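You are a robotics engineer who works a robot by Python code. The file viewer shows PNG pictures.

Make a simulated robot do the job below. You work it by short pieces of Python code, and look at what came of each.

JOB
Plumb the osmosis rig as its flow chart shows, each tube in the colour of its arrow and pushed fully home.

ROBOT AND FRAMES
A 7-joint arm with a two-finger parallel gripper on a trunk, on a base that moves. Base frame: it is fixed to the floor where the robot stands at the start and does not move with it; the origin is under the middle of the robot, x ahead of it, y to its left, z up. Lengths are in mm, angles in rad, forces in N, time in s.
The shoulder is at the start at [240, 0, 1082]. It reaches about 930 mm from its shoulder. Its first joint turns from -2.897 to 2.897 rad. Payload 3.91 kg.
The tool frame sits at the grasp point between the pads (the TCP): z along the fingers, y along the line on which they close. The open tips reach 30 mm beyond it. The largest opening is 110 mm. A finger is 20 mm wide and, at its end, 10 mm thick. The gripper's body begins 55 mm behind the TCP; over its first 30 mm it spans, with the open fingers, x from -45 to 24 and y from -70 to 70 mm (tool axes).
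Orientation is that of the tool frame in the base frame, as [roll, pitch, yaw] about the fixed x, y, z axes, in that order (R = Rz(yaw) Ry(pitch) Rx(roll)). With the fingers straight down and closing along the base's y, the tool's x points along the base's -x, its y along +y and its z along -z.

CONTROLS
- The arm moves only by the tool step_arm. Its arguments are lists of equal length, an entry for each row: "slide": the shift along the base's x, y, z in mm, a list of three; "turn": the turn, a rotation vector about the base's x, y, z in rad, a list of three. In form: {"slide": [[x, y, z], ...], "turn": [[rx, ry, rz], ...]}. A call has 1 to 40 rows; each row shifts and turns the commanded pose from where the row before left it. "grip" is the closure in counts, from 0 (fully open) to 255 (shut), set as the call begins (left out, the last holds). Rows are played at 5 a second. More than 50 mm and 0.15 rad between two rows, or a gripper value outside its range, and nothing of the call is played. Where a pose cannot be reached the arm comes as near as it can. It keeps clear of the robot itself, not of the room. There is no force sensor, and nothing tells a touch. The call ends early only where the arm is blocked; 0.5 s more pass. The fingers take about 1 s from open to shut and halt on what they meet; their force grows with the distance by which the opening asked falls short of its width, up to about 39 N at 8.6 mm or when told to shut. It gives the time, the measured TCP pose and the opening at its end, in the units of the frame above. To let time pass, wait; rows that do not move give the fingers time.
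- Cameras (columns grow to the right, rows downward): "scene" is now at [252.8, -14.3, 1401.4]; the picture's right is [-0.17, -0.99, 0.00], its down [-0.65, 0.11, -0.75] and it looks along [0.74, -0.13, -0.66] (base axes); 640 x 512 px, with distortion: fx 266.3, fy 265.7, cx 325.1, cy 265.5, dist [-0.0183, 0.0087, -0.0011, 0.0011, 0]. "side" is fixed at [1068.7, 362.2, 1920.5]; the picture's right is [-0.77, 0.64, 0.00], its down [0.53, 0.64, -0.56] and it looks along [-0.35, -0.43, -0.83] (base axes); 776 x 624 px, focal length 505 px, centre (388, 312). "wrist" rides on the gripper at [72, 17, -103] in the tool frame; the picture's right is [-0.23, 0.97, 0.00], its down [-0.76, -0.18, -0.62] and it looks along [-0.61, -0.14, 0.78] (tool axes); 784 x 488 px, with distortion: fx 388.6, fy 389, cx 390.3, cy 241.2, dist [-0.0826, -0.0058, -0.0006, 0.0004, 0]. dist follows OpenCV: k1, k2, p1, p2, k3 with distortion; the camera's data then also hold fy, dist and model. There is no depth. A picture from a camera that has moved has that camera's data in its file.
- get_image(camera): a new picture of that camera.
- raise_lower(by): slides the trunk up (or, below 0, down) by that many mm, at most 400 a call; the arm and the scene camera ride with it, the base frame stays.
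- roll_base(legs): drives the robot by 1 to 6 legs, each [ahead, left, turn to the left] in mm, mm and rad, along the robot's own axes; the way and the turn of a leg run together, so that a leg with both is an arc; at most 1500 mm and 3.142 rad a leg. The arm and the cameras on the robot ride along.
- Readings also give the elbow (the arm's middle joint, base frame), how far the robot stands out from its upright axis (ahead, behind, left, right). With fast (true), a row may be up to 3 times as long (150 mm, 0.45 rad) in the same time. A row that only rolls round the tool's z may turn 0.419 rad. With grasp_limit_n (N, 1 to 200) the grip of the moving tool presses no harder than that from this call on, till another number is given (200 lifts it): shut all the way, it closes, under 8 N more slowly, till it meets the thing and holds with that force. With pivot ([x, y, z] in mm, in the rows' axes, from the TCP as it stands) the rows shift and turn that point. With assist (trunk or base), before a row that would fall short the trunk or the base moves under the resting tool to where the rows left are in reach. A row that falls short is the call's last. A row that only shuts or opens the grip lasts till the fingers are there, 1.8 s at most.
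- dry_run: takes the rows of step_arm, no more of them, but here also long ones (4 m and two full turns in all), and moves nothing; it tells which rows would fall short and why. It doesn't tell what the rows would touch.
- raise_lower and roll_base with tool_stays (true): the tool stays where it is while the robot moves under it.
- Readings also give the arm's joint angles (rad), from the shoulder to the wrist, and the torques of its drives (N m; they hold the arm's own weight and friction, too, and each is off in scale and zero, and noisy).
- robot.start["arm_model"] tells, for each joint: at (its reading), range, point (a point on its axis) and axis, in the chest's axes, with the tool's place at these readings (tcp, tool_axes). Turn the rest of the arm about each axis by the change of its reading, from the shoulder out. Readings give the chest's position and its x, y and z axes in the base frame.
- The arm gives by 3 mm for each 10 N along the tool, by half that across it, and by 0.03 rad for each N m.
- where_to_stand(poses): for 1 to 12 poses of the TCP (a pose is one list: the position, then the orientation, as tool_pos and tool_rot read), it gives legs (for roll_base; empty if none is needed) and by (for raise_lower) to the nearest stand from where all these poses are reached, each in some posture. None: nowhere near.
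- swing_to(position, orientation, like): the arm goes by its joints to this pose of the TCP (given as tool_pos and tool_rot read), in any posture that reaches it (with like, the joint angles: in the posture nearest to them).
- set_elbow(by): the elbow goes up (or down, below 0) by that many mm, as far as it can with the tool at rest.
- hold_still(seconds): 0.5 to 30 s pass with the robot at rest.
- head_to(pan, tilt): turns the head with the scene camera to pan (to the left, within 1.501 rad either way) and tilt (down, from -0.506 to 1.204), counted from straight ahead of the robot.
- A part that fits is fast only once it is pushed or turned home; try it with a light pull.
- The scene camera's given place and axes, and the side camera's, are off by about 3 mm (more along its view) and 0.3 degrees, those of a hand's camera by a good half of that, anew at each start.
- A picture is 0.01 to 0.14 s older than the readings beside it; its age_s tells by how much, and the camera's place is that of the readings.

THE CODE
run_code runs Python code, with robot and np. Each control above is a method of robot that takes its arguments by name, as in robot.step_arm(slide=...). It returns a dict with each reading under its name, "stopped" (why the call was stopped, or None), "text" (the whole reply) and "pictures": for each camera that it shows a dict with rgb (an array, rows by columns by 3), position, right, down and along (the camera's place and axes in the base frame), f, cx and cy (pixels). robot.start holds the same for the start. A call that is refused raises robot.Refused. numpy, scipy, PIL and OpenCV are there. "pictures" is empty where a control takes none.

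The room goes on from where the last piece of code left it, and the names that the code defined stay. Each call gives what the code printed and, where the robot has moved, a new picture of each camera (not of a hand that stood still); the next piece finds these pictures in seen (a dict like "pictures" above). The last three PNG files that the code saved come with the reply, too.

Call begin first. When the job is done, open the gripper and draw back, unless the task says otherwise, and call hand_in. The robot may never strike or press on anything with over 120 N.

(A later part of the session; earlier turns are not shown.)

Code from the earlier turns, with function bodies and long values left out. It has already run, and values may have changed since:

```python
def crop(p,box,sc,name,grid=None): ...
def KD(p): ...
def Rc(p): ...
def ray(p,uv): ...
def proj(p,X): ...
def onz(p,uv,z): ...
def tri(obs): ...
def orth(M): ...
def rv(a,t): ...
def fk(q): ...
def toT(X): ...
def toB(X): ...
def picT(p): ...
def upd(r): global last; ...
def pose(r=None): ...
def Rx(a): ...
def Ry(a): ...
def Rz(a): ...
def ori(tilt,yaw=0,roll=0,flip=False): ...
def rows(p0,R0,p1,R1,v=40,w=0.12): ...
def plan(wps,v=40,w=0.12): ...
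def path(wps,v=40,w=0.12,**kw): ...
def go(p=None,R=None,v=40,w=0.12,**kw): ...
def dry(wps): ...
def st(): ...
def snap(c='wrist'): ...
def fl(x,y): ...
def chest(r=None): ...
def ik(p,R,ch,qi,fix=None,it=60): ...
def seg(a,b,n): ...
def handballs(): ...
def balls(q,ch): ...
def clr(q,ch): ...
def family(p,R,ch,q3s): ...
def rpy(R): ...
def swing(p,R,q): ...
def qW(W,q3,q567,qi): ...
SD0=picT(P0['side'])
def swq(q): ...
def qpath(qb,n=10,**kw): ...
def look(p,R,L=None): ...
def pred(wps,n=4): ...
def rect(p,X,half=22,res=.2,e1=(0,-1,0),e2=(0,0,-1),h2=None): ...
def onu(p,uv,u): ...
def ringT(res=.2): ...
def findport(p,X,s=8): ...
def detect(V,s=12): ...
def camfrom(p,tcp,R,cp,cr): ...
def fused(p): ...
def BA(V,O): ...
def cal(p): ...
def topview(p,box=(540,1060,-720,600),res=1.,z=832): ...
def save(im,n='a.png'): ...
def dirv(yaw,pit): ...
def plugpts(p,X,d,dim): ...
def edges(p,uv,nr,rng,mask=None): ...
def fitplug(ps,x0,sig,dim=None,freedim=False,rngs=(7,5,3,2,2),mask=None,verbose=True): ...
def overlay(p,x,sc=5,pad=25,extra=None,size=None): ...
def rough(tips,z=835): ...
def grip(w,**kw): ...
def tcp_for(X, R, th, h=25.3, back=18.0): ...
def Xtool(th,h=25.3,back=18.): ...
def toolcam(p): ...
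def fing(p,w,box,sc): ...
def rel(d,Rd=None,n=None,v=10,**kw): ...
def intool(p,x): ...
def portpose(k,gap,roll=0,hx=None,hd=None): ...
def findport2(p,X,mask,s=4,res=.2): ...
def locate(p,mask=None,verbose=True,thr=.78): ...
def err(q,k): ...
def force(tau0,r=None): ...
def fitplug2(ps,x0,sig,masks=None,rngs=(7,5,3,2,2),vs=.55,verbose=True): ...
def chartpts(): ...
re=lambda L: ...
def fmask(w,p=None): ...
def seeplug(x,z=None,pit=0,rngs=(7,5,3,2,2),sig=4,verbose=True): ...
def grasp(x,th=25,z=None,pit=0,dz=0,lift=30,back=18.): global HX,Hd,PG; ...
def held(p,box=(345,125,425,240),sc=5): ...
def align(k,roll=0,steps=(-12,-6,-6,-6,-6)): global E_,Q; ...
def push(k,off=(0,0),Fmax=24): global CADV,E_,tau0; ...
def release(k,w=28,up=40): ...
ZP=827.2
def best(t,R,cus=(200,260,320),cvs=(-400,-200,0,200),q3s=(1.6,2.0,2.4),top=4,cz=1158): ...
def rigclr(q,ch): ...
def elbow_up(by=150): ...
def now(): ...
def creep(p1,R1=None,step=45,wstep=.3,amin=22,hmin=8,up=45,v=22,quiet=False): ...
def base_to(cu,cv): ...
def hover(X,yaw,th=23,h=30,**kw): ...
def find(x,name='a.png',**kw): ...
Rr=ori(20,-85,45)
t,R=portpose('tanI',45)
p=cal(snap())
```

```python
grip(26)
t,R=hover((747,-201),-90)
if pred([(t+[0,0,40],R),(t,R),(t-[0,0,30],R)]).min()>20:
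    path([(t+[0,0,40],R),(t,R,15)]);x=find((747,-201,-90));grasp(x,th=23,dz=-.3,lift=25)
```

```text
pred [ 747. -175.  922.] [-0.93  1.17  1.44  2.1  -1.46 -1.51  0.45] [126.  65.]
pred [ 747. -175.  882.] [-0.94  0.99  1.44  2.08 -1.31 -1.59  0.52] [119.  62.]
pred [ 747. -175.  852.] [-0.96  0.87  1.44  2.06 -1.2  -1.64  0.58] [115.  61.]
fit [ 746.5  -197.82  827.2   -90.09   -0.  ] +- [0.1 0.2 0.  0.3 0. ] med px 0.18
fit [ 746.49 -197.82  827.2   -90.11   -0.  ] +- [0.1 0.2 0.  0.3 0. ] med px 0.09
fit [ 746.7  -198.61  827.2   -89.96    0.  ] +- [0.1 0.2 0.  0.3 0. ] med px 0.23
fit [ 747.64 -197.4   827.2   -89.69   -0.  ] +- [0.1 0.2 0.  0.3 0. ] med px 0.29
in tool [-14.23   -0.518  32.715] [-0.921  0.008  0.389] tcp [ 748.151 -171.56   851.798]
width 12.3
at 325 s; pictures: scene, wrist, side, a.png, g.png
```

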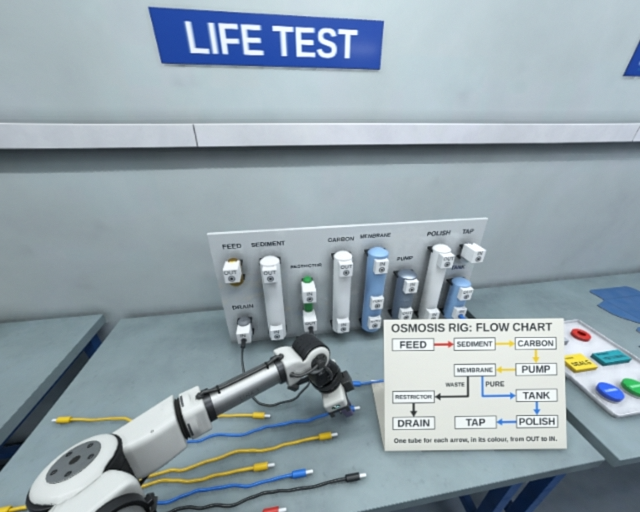

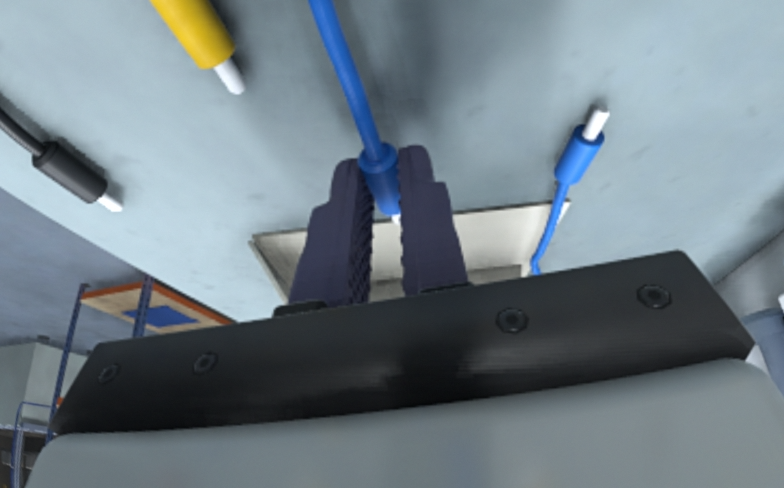

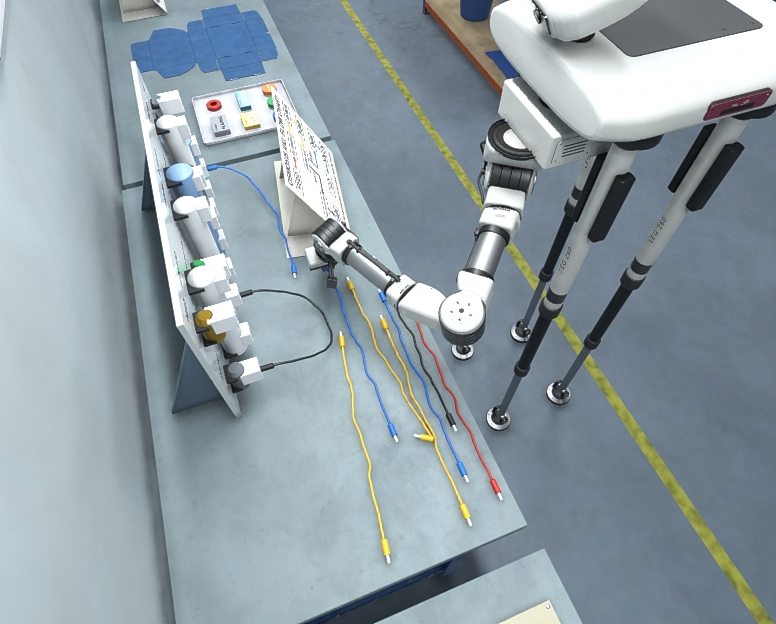

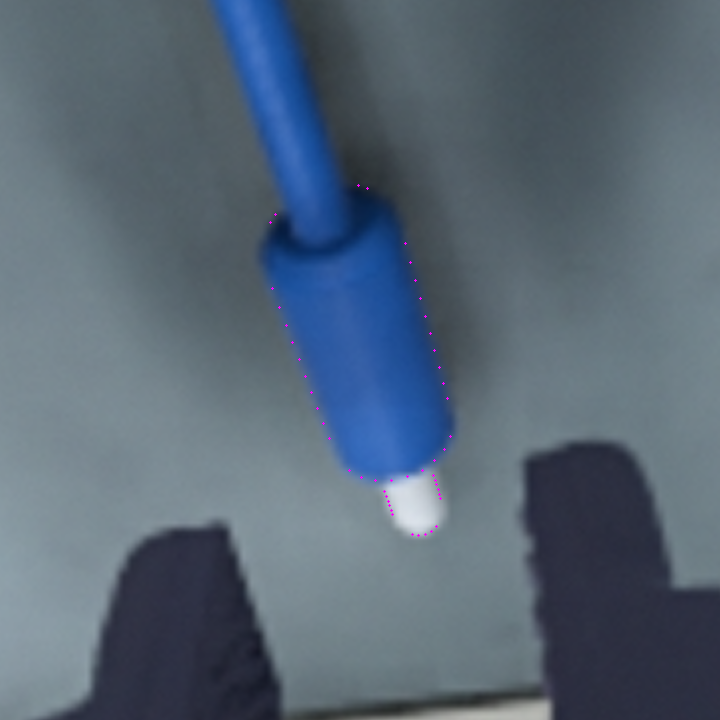

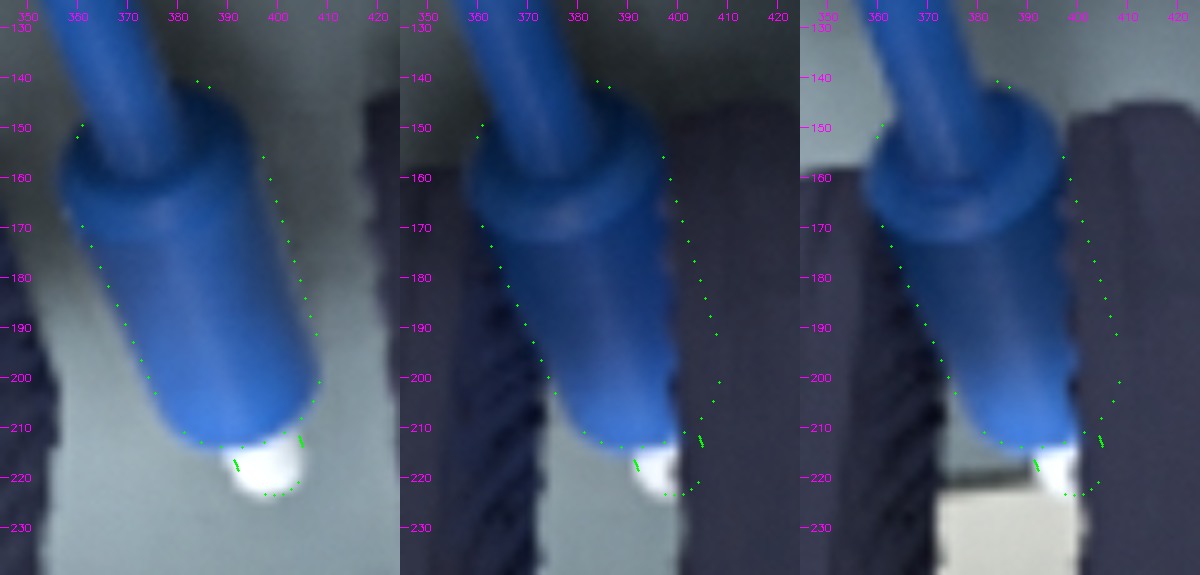

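```python
wp=[((747,-130,1000),ori(23,-90)),((755,-70,1200),ori(23,-88,25)),((790,-110,1385),Rr)]
print(dry(wp));path(wp,v=25);upd(robot.hold_still(seconds=1));st()
base_to(310,-200)
go((915,-295,1370),Rr,v=15);upd(robot.hold_still(seconds=2));st()
```

```text
every row is in reach
t 330.7 tcp [ 788.8 -110.1 1384.1] z [ 0.688 -0.285 -0.667] y [0.708 0.066 0.703] w 12.2 
 q [-1.005, 1.953, 0.759, 1.852, -1.686, -1.517, 0.552] elbow [ 526.  218. 1305.] chest [ 231.  -47. 1148.]
t 332.9 tcp [ 868.3 -270.8 1382.7] z [ 0.688 -0.286 -0.667] y [0.708 0.065 0.703] w 12.2 
 q [-1.004, 1.953, 0.759, 1.852, -1.686, -1.517, 0.552] elbow [ 606.   55. 1308.] chest [ 311. -206. 1148.]
t 336.2 tcp [ 916.1 -296.4 1372. ] z [ 0.694 -0.281 -0.662] y [0.702 0.062 0.709] w 12.4 
 q [-0.866, 1.925, 0.841, 1.768, -1.564, -1.511, 0.571] elbow [ 648.   27. 1294.] chest [ 311. -206. 1148.]
at 336 s; pictures: scene, wrist, side
```

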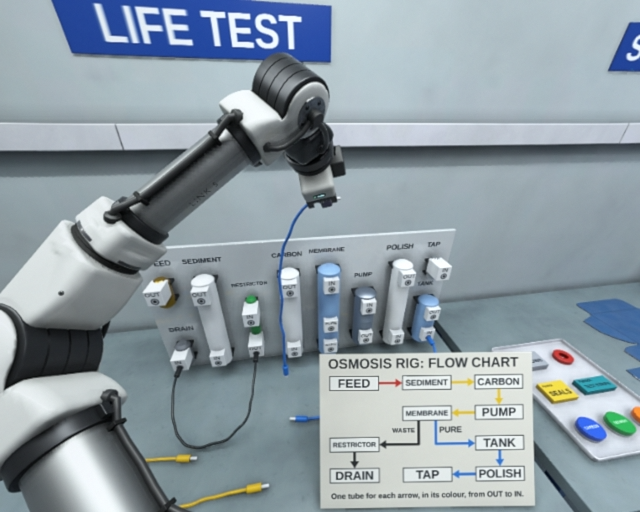

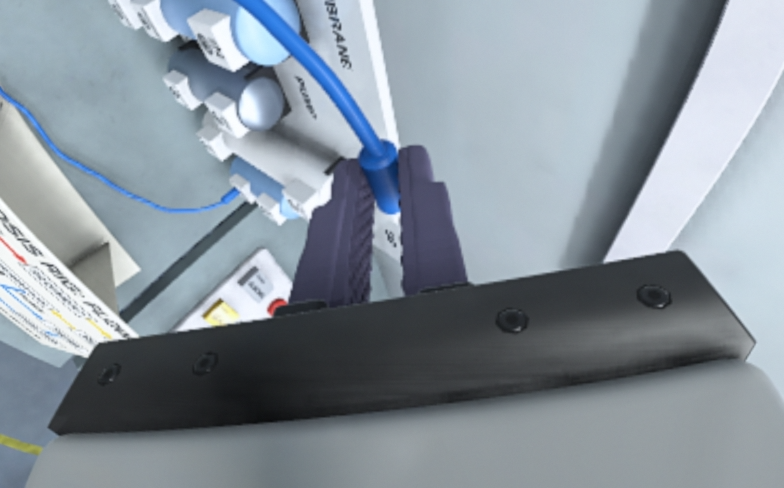

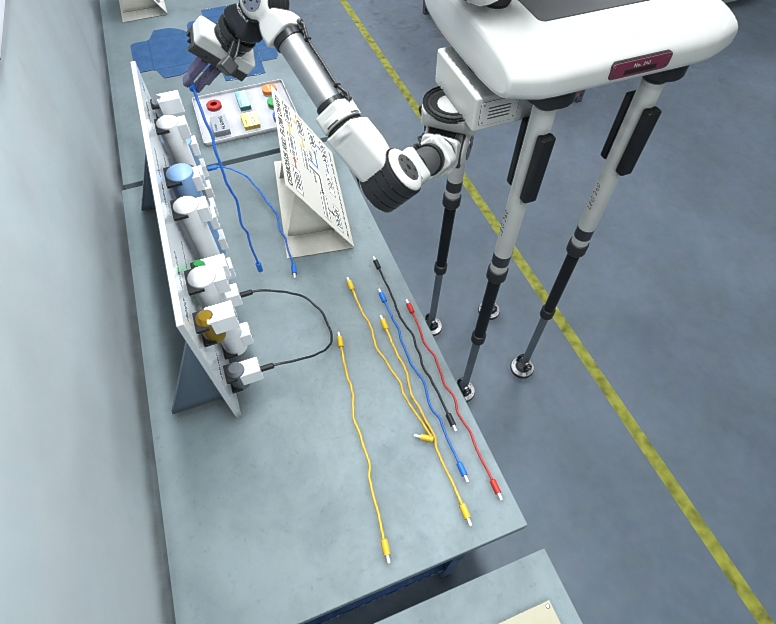

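```python
e_=tri([(picT(seen['scene']),(286,377)),(SD0,(261,273))]);off=e_[0]-pose()[0];print(e_,off)
t0=np.array([920,-172,822.])-off;print(t0)
path([(t0+[0,0,8],Rr),((t0[0],-345,1290),ori(20,-85,40)),((908,-430,1250),ori(22,-85,25))],v=14,w=.08);print(now())
elbow_up(60)
t,R=portpose('tanO',45)
creep((898,-520,1180),ori(23,-80,10),v=14,quiet=True) and creep((895,-590,1097),ori(23,-60,0),v=14,quiet=True) and creep((905,-625,1040),ori(23,-25),v=14) and creep(t,R,v=14)
upd(robot.hold_still(seconds=.5));st()
```

```text
(array([ 915.288, -191.564,  892.412]), [array([-0.1,  0.3]), array([-0.3, -0.2])]) [  -0.795  104.867 -479.588]
[ 920.795 -276.867 1301.588]
[213.012 178.103 144.445]
   [ 901. -608. 1068.] [83. 59. 27.] [-0.115, 1.77, 1.491, 1.543, -1.508, -1.353, -0.724]
   [ 903. -623. 1040.] [74. 35. 37.] [-0.026, 1.749, 1.567, 1.501, -1.4, -1.389, -1.075]
   [ 909. -631. 1023.] [68. 31. 43.] [0.04, 1.745, 1.618, 1.436, -1.367, -1.431, -1.299]
   [ 912. -634. 1006.] [62. 29. 51.] [0.099, 1.738, 1.665, 1.374, -1.354, -1.478, -1.494]
t 355.0 tcp [ 912.2 -633.1 1006.8] z [ 0.389 -0.    -0.921] y [0.004 1.    0.001] w 12.4 
 q [0.098, 1.738, 1.665, 1.374, -1.354, -1.477, -1.492] elbow [ 760. -278. 1209.] chest [ 310. -205. 1152.]
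at 355 s; pictures: scene, wrist, side
```

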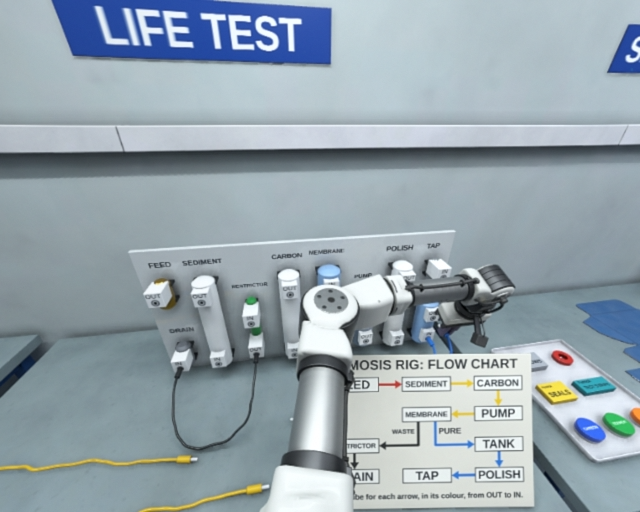

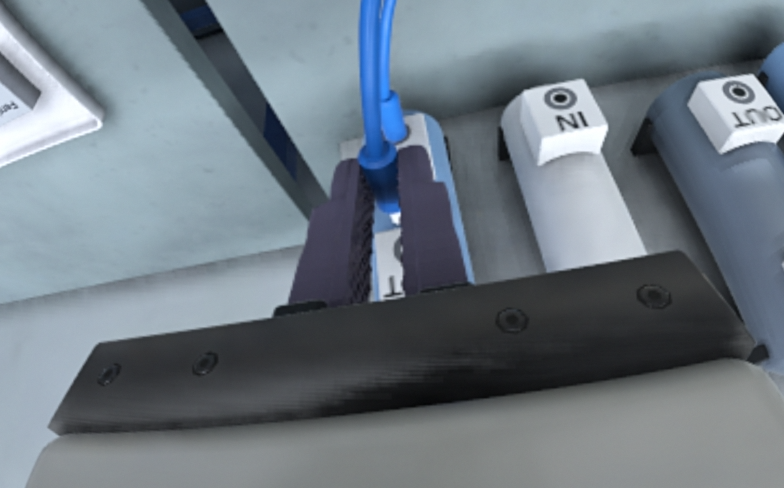

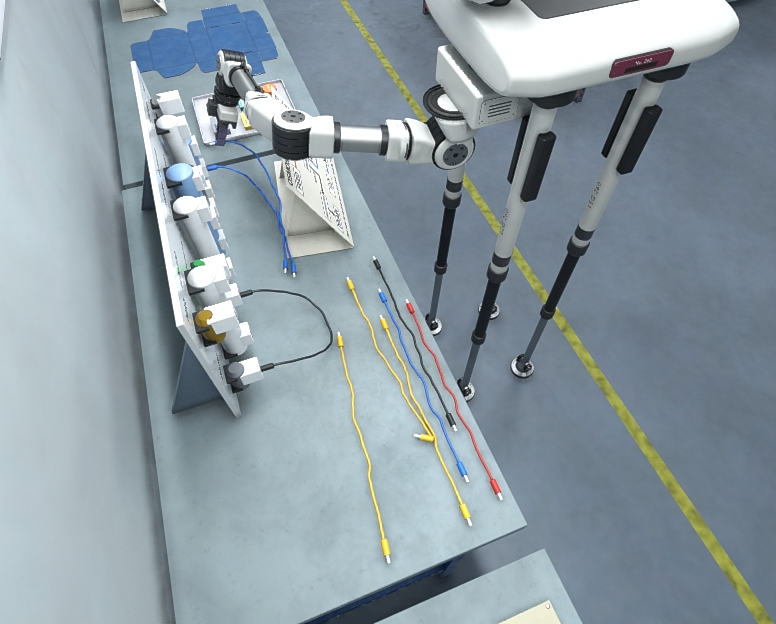

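```python
align('tanO');print(now())
if push('tanO'): release('tanO')
print(now());save(topview(snap('side'),(700,1000,-720,-100),.5,824),'al.png')
```

```text
e [-12.33   0.31  -0.55] [ 0.29 -0.03]
 loc [('tanO', np.float64(0.96), np.float64(0.3), [0.3, -1.0]), ('polI', np.float64(0.95), np.float64(1.0), [1.2, -1.6]), ('pumO', np.float64(0.94), np.float64(1.0), [1.7, -1.4])] corr [ 0.9 -0.5  0.4 -0.  -0.4 -0.2] res 0.7
  e [-6.13  0.29 -0.1 ] [ 0.26 -0.12]
[57.645 52.086 26.951]
  cmd 5.0 e [ 5.   0.  -0.8] [ 0.4 -0.2] F [ 1.5 -1.6  0.8] w 12.4
  cmd 14.0 e [11.1 -0.3 -0.5] [ 0.4 -0.8] F [ 8.9 -4.9  2.4] w 12.3
  cmd 21.0 e [16.1 -0.4 -0.4] [ 0.4 -1. ] F [14.6 -7.6  1. ] w 12.3
  cmd 24.0 e [16.2 -0.4 -0.5] [ 0.6 -1.3] F [ 20.9 -11.1   0.9] w 12.3
  cmd 27.0 e [16.2 -0.5 -0.6] [ 0.5 -1.5] F [ 25.4 -12.1   1. ] w 12.3
depth 16.19417535002785
  cmd 13.7 e [16.2 -0.3 -0.6] [ 0.5 -0. ] F [-1.1 -1.8  1. ] w 12.3
  cmd 12.2 e [16.3 -0.2 -0.6] [0.5 0.4] F [-6.6 -0.   0.7] w 12.3
  cmd 16.2 e [16.4 -0.2 -0.7] [ 0.6 -0. ] F [ 2.5 -4.1  1.8] w 12.3
OK
[75.98  59.627 23.322]
at 369 s; pictures: scene, wrist, side, p.png, r.png, al.png
```

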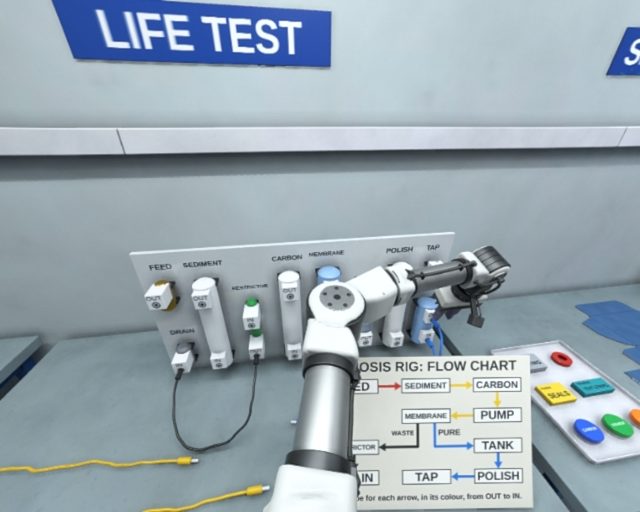

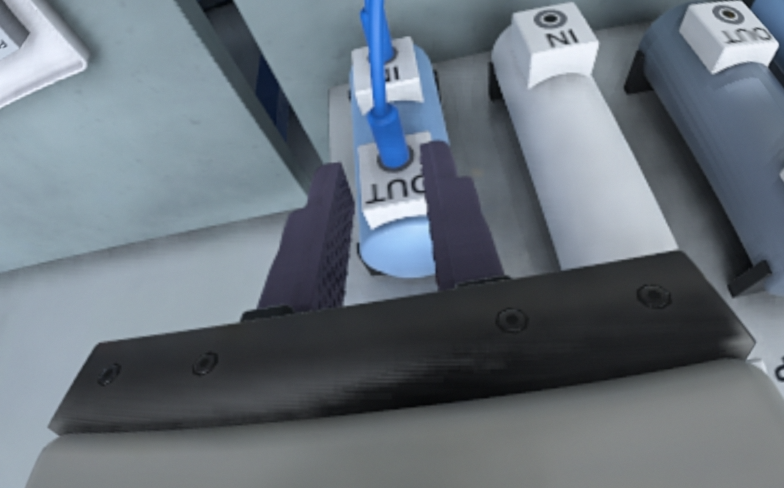

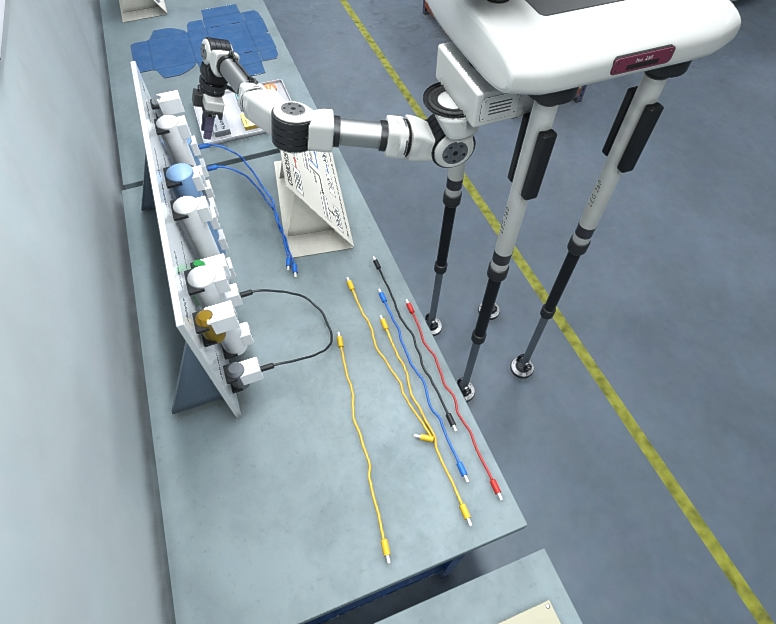

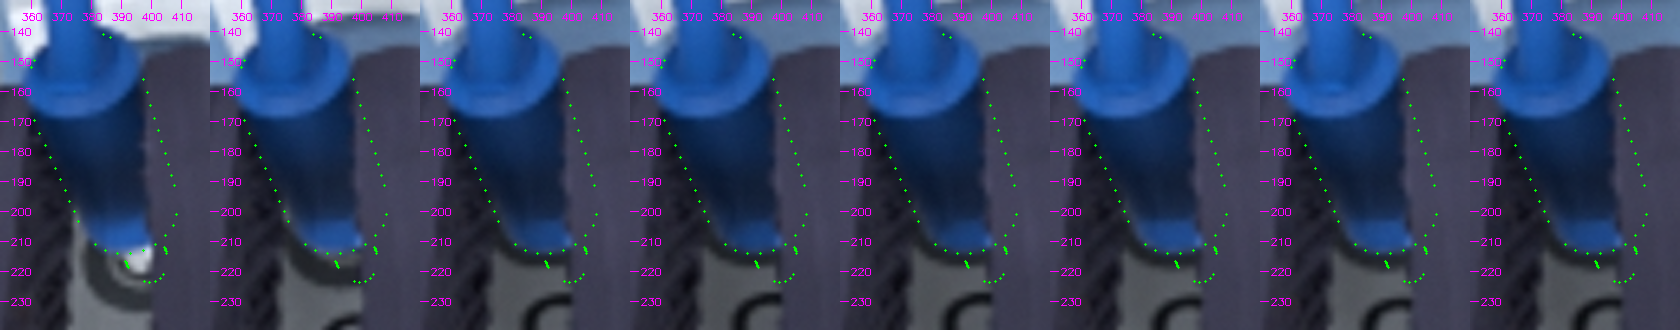

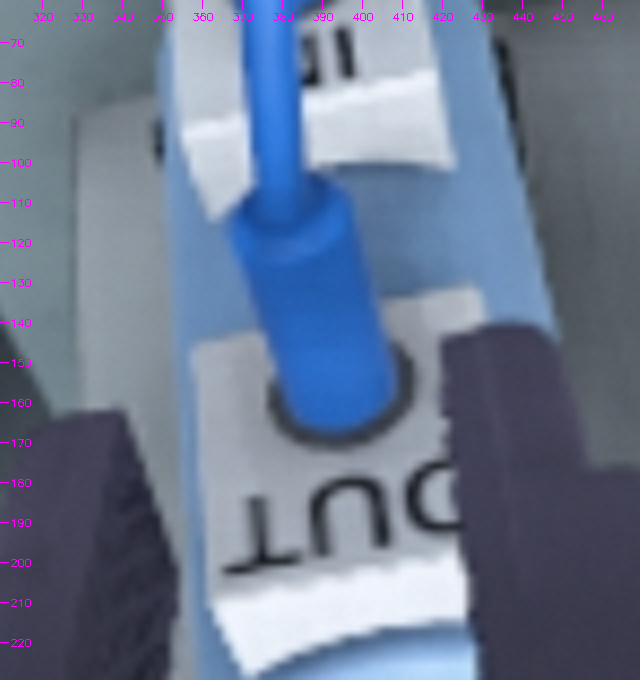

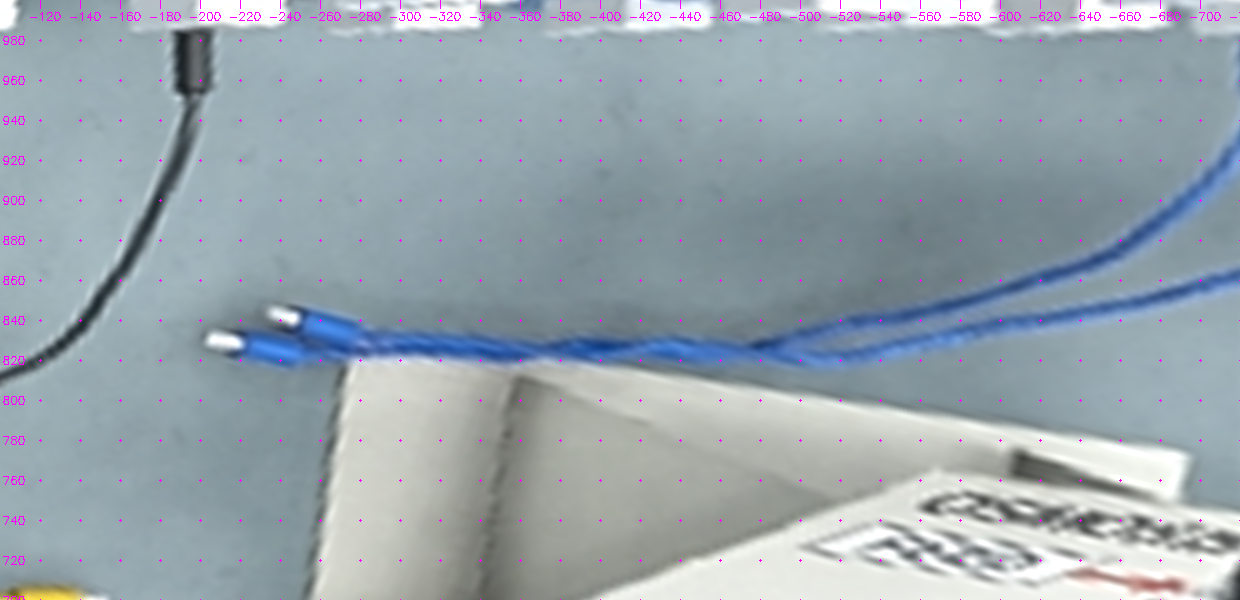

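```python
creep((905,-630,1100),ori(20,0),quiet=True)
path([((890,-600,1220),ori(20,0)),((860,-250,1230),ori(10,-20)),((860,-150,1150),ori(10,-60))],v=35);st()
base_to(310,-20)
W=[]
for t,R in [((860,-190,990),ori(5,-80)),((885,-230,985),ori(0,0))]:
    if creep(t,R,step=80,wstep=.6,quiet=True):
        upd(robot.hold_still(seconds=.5));W.append(cal(snap()));print(now())
save(np.hstack([topview(p,(770,920,-370,-180),.3,ZP) for p in W]))
```

```text
t 374.8 tcp [ 857.2 -150.6 1148.1] z [ 0.083 -0.152 -0.985] y [ 0.868  0.497 -0.004] w 28.0 
 q [-1.154, 1.705, 1.155, 1.895, -1.885, -1.744, 0.216] elbow [ 585.  105. 1222.] chest [ 309. -205. 1158.]
t 376.9 tcp [ 856.3   33.4 1149.5] z [ 0.088 -0.15  -0.985] y [0.865 0.502 0.001] w 28.0 
 q [-1.154, 1.707, 1.155, 1.894, -1.885, -1.744, 0.213] elbow [ 587.  289. 1223.] chest [ 310.  -21. 1158.]
[95.612 27.377 46.347]
[77.201 30.498 47.44 ]
at 389 s; pictures: scene, wrist, side, a.png
```

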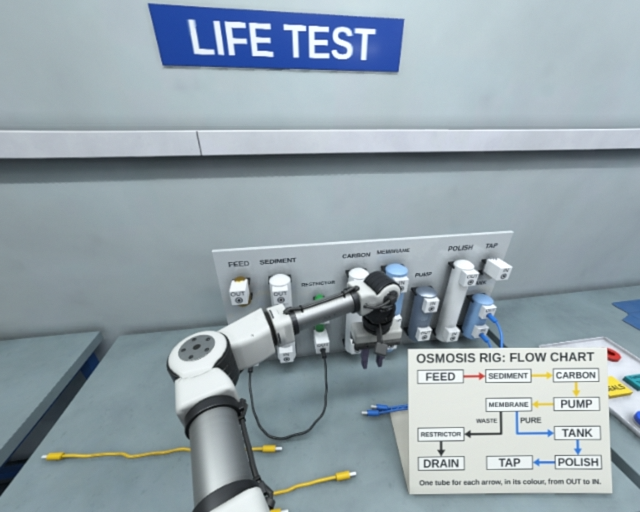

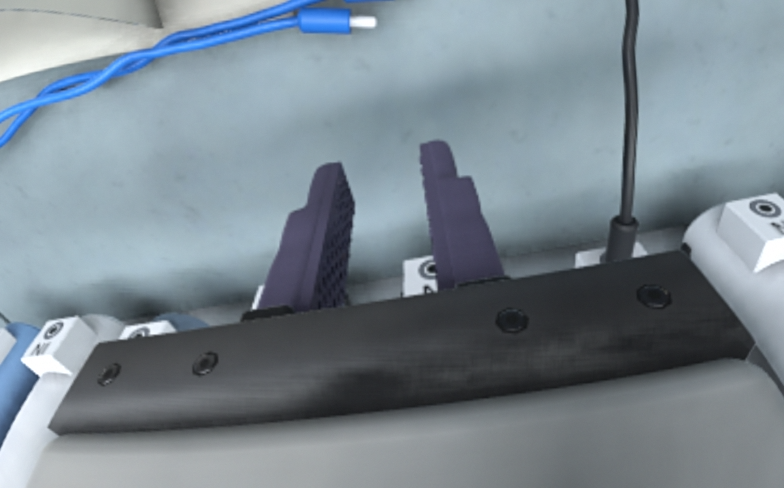

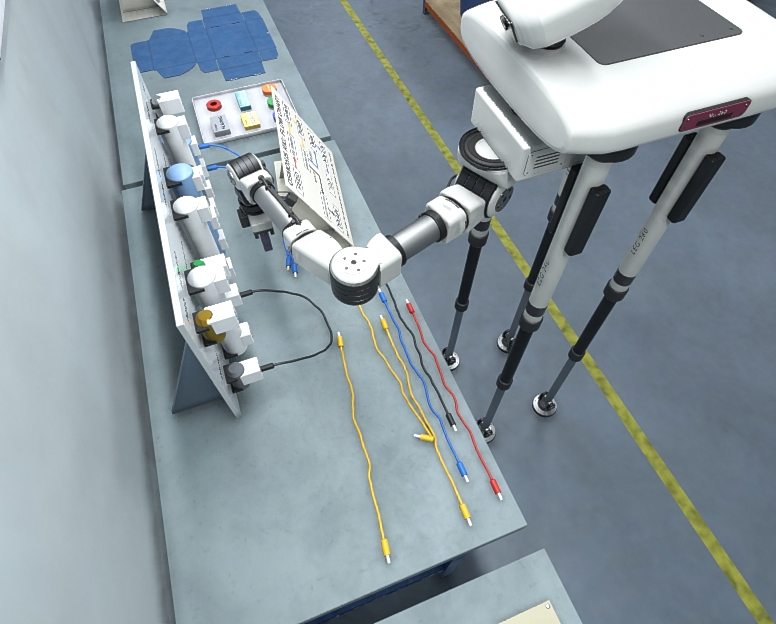

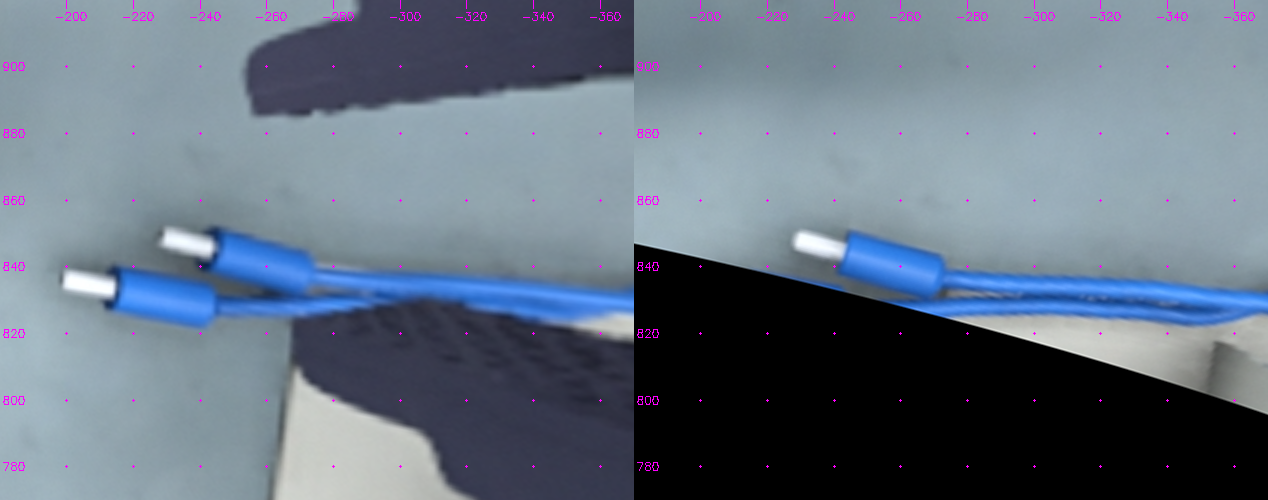

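```python
grip(20)
R=ori(-12,83);t=tcp_for((834,-214,ZP),R,-12,back=5)
wp=[((885,-200,960),ori(-5,45)),((885,-200,890),R),(t+[0,0,25],R),(t,R)]
print(pred(wp))
ok=creep(*wp[0],quiet=True) and creep(*wp[1],quiet=True) and creep(*wp[2])
x=find((834,-214,83))
```

```text
pred [ 885. -200.  960.] [-0.55  1.48  1.5   1.75 -1.58 -1.62 -1.99] [82. 18.]
pred [ 885. -200.  890.] [-0.64  1.24  1.5   1.8  -1.38 -1.53 -2.59] [87. 29.]
pred [ 834. -210.  878.] [-0.67  1.13  1.5   1.95 -1.27 -1.61 -2.68] [53. 28.]
pred [ 834. -210.  852.] [-0.68  1.04  1.5   1.93 -1.19 -1.63 -2.64] [54. 30.]
[53.309 17.941]
   [ 861. -206.  882.] [69. 48. 43.] [-0.66, 1.283, 1.576, 1.873, -1.393, -1.463, -2.658]
   [ 832. -209.  878.] [53. 27. 70.] [-0.682, 1.262, 1.6, 1.957, -1.361, -1.468, -2.714]
fit [ 834.1  -212.2   827.2    79.61   -0.  ] +- [0.1 0.1 0.  0.4 0. ] med px 0.25
at 398 s; pictures: scene, wrist, side, a.png
```

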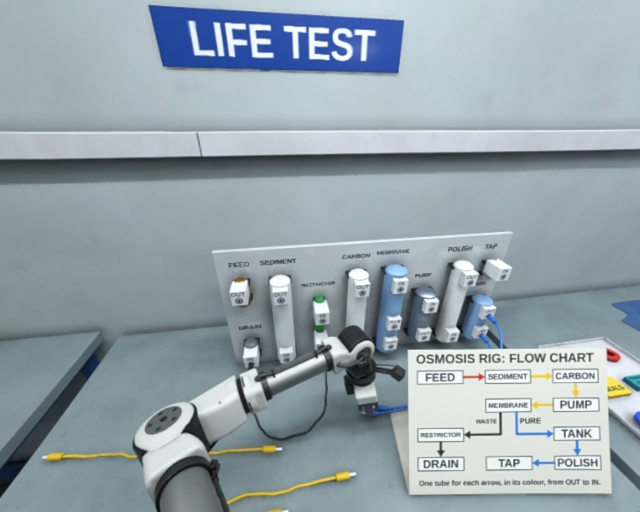

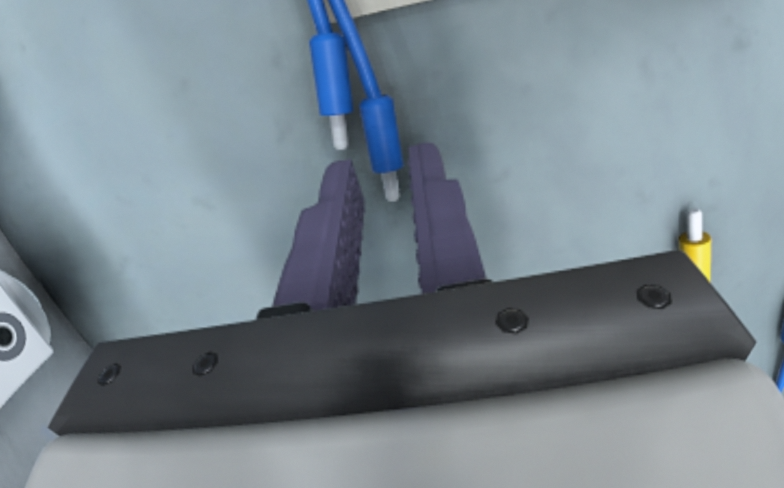

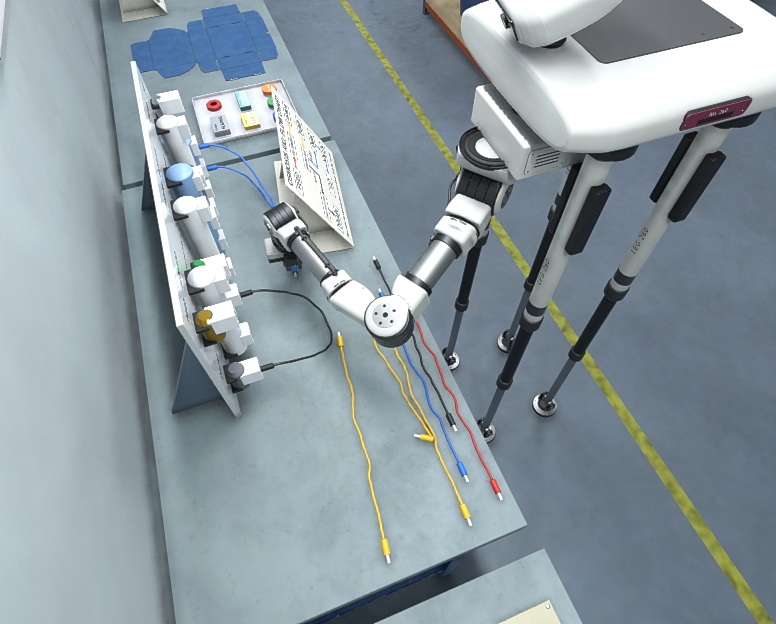

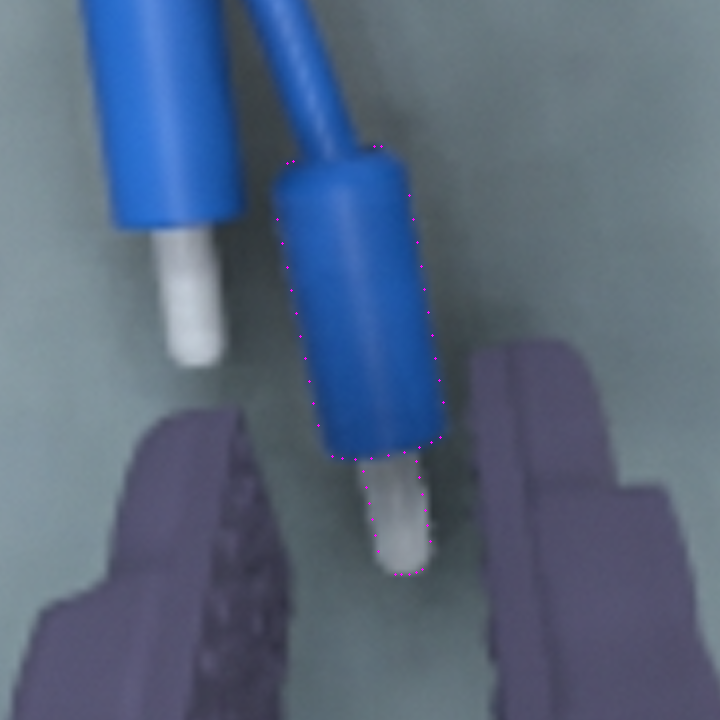

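```python
grasp(x,th=-12,back=3,lift=4)
t,R=pose();R2=ori(-15,92);t2=np.array([788,-195,856.])
print(pred([(t2,R2)]))
if creep(t2,R2,v=8):
    rel((0,0,-3));grip(22);rel((0,8,25),v=8);upd(robot.hold_still(seconds=2))
p=cal(snap());save(topview(p,(750,900,-340,-150),.3,ZP));print(now())
```

```text
fit [ 834.11 -212.2   827.2    79.61   -0.  ] +- [0.1 0.1 0.  0.4 0. ] med px 0.24
fit [ 834.23 -212.6   827.2    79.66   -0.  ] +- [0.1 0.1 0.  0.4 0. ] med px 0.28
fit [ 834.5  -212.72  827.2    79.69   -0.  ] +- [0.1 0.1 0.  0.4 0. ] med px 0.26
in tool [ 0.409  0.161 26.293] [-0.977 -0.    -0.212] tcp [ 835.639 -206.866  852.812]
width 12.1
pred [ 788. -195.  856.] [-0.83  1.09  1.62  2.14 -1.2  -1.53 -2.89] [61. 12.]
[61.086 11.569]
   [ 812. -202.  856.] [62. 23. 94.] [-0.752, 1.222, 1.623, 2.049, -1.314, -1.463, -2.787]
   [ 788. -193.  857.] [ 70.  11. 122.] [-0.824, 1.196, 1.653, 2.149, -1.267, -1.454, -2.925]
[ 79.04   10.544 120.665]
at 409 s; pictures: scene, wrist, side, g.png, a.png
```

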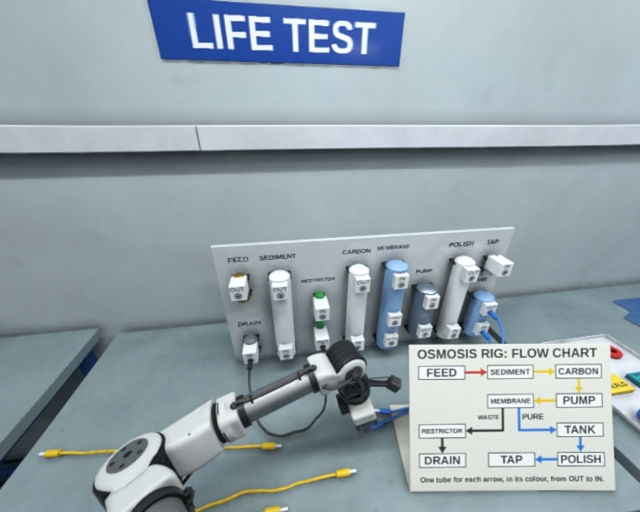

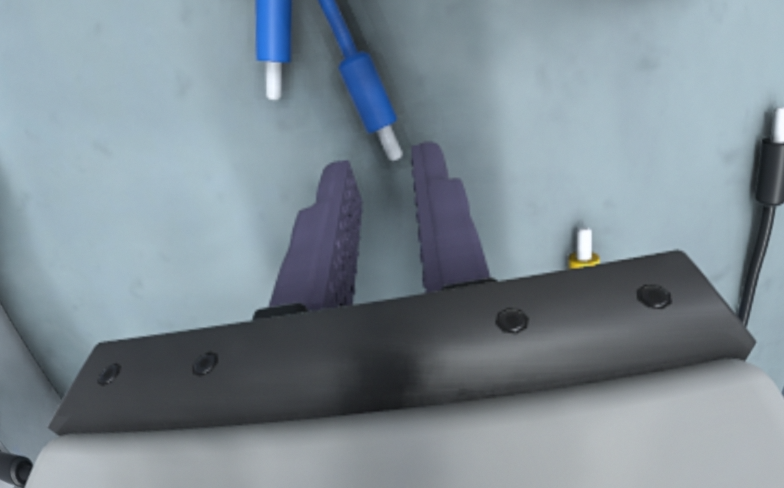

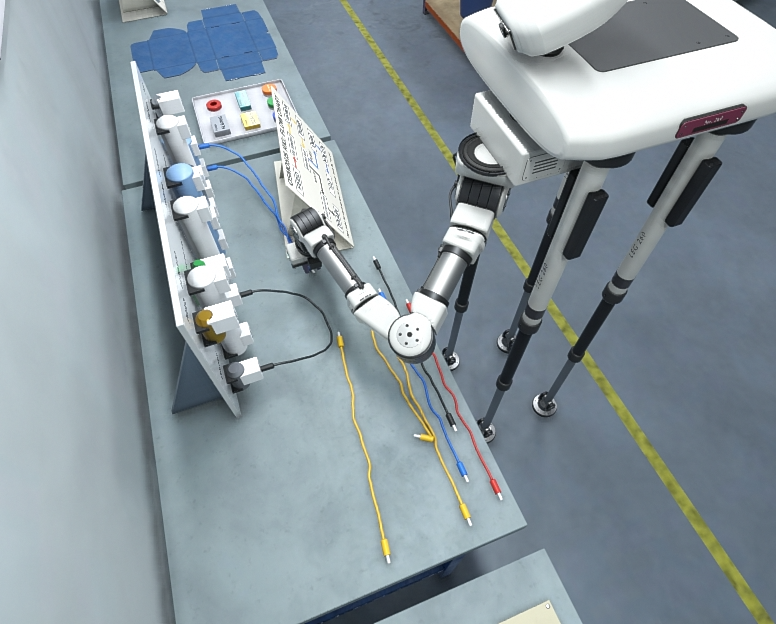

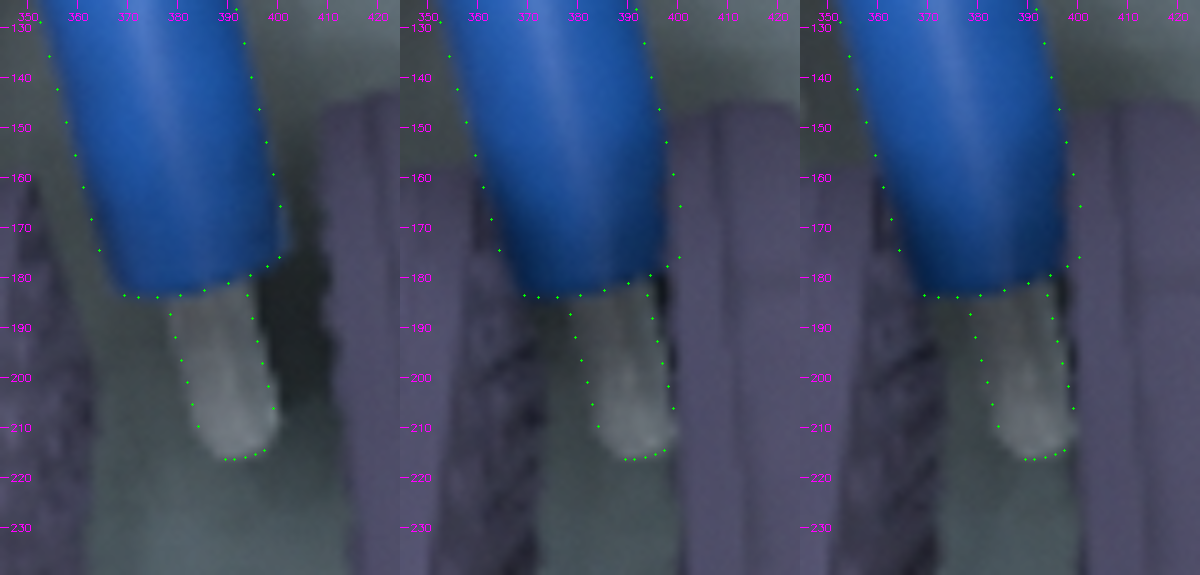

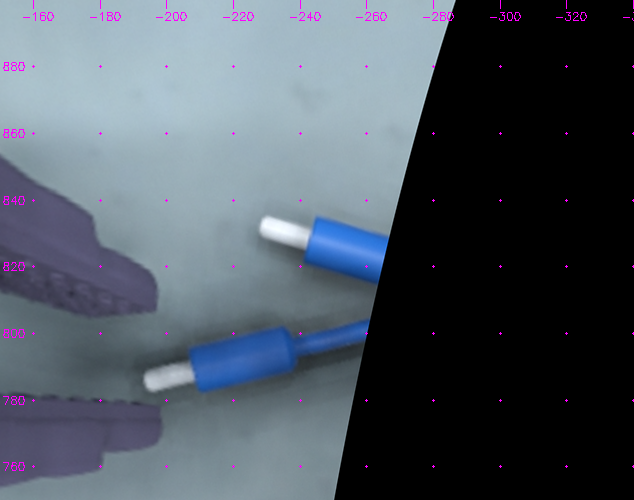

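```python
grip(19)
R=ori(-15,78);t=tcp_for((828,-243,ZP),R,-15,back=8)
print(pred([(t+[0,0,25],R),(t,R)]))
if creep(t+[0,0,22],R,v=12):
    x=find((828,-243,78))
```

```text
pred [ 828. -241.  878.] [-0.62  1.32  1.6   1.93 -1.45 -1.39 -2.67] [35.  6.]
pred [ 828. -241.  852.] [-0.62  1.23  1.6   1.92 -1.36 -1.42 -2.65] [36. 16.]
[34.702  5.816]
   [ 808. -214.  874.] [52.  9. 98.] [-0.724, 1.23, 1.583, 2.056, -1.351, -1.473, -2.805]
   [ 829. -241.  875.] [35. 15. 71.] [-0.607, 1.438, 1.688, 1.929, -1.524, -1.278, -2.679]
fit [ 827.76 -242.57  827.2    73.8    -0.  ] +- [0.1 0.1 0.  0.4 0. ] med px 0.24
at 413 s; pictures: scene, wrist, side, a.png
```

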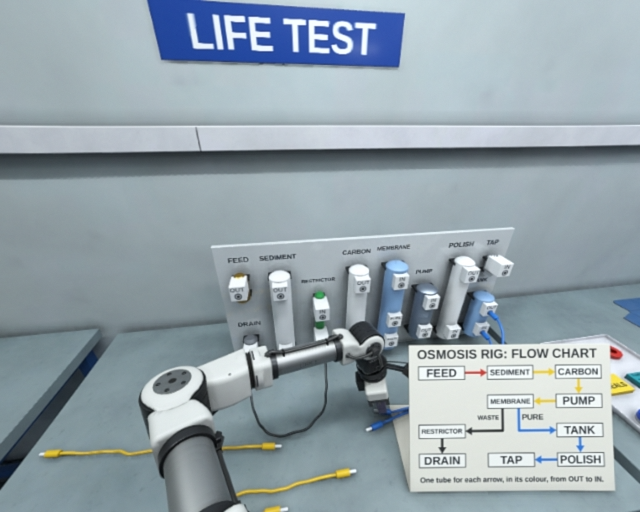

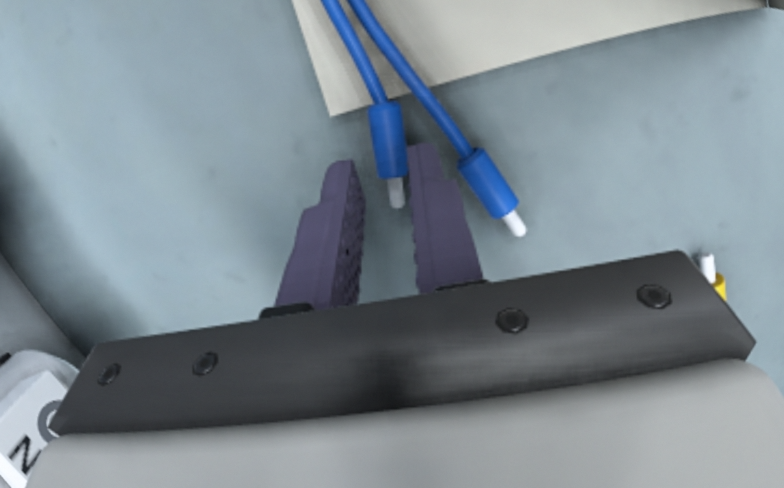

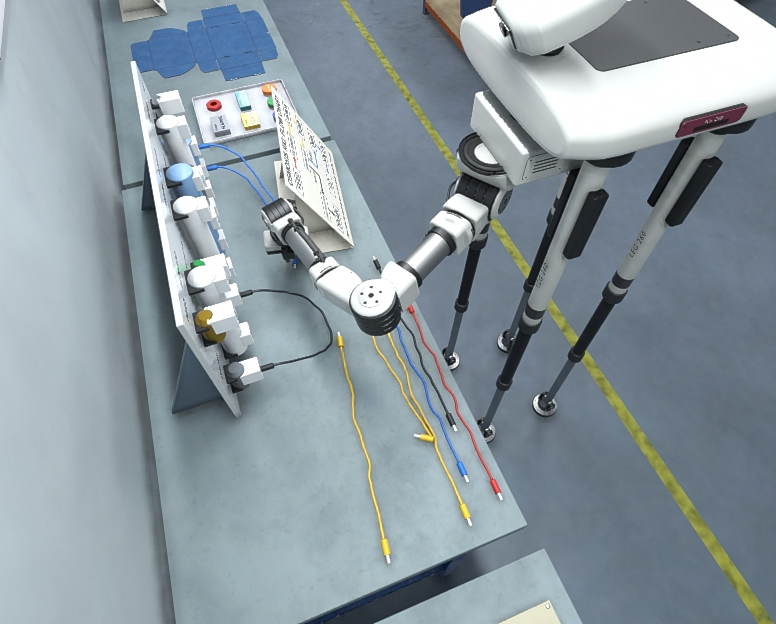

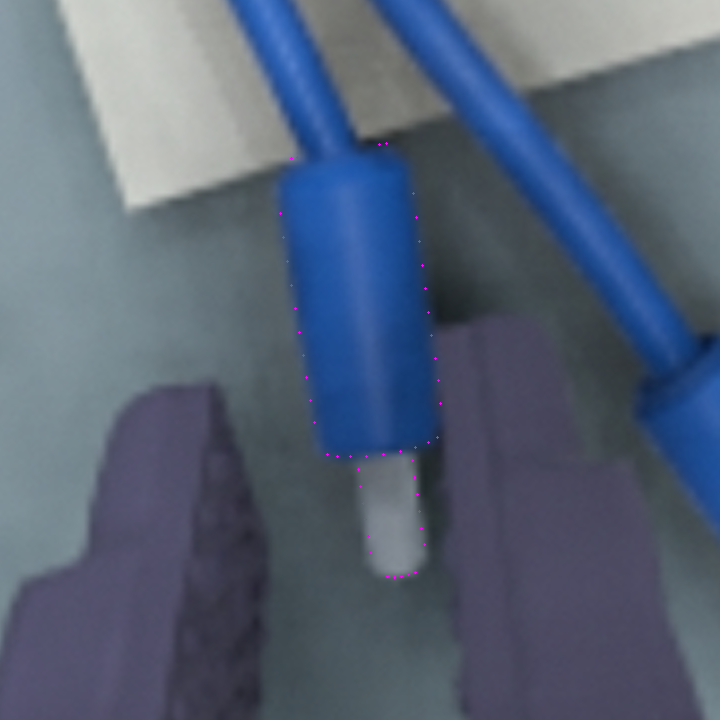

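```python
grasp(x,th=-15,back=8,lift=6)
def regrip(X,yaw,th0,back0,th1=23):
    X=np.array([X[0],X[1],ZP]);R=ori(th0,yaw)
    if not creep(tcp_for(X,R,th0,back=back0)+[0,0,5],R,v=10): return None
    rel((0,0,-4));grip(18)
    for th in np.linspace(th0,th1,4)[1:]:
        s=(th-th0)/(th1-th0);R=ori(th,yaw)
        if not creep(tcp_for(X,R,th,back=back0+(18-back0)*s)+[0,0,2],R,v=10,up=30): return None
    return find((X[0],X[1],yaw))
R=ori(23,90);print(pred([(tcp_for((885,-232,ZP),ori(-15,90),-15,back=8),ori(-15,90)),(tcp_for((885,-232,ZP),R,23),R)]))
x=regrip((885,-232),88,-15,8)
```

```text
fit [ 827.77 -242.58  827.2    73.79   -0.  ] +- [0.1 0.1 0.  0.4 0. ] med px 0.22
fit [ 826.7  -242.83  827.2    73.91   -0.  ] +- [0.1 0.1 0.  0.4 0. ] med px 0.38
fit [ 827.58 -242.72  827.2    73.87   -0.  ] +- [0.1 0.1 0.  0.4 0. ] med px 0.23
in tool [-5.354 -0.644 26.452] [-0.966 -0.    -0.258] tcp [ 827.322 -240.934  854.136]
width 12.3
pred [ 885. -230.  852.] [-0.59  1.43  1.72  1.78 -1.5  -1.21 -2.76] [49. 34.]
pred [ 885. -258.  852.] [-0.16  1.44  1.72  1.47 -1.36 -1.8  -2.9 ] [36. 38.]
[36.189 34.274]
   [ 857. -236.  859.] [57. 47. 45.] [-0.599, 1.417, 1.7, 1.845, -1.506, -1.255, -2.66]
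   [ 885. -231.  858.] [76. 76. 20.] [-0.585, 1.428, 1.691, 1.77, -1.515, -1.243, -2.716]
   [ 884. -240.  854.] [44. 49. 23.] [-0.44, 1.499, 1.745, 1.707, -1.489, -1.368, -2.82]
   [ 884. -248.  855.] [36. 36. 23.] [-0.293, 1.546, 1.794, 1.614, -1.485, -1.52, -2.876]
   [ 884. -258.  854.] [22. 33. 24.] [-0.033, 1.801, 2.14, 1.492, -1.773, -1.429, -2.882]
fit [ 883.47 -232.62  827.2    89.57    0.  ] +- [0.6 1.  0.  1.6 0. ] med px 0.86
at 425 s; pictures: scene, wrist, side, g.png, a.png
```

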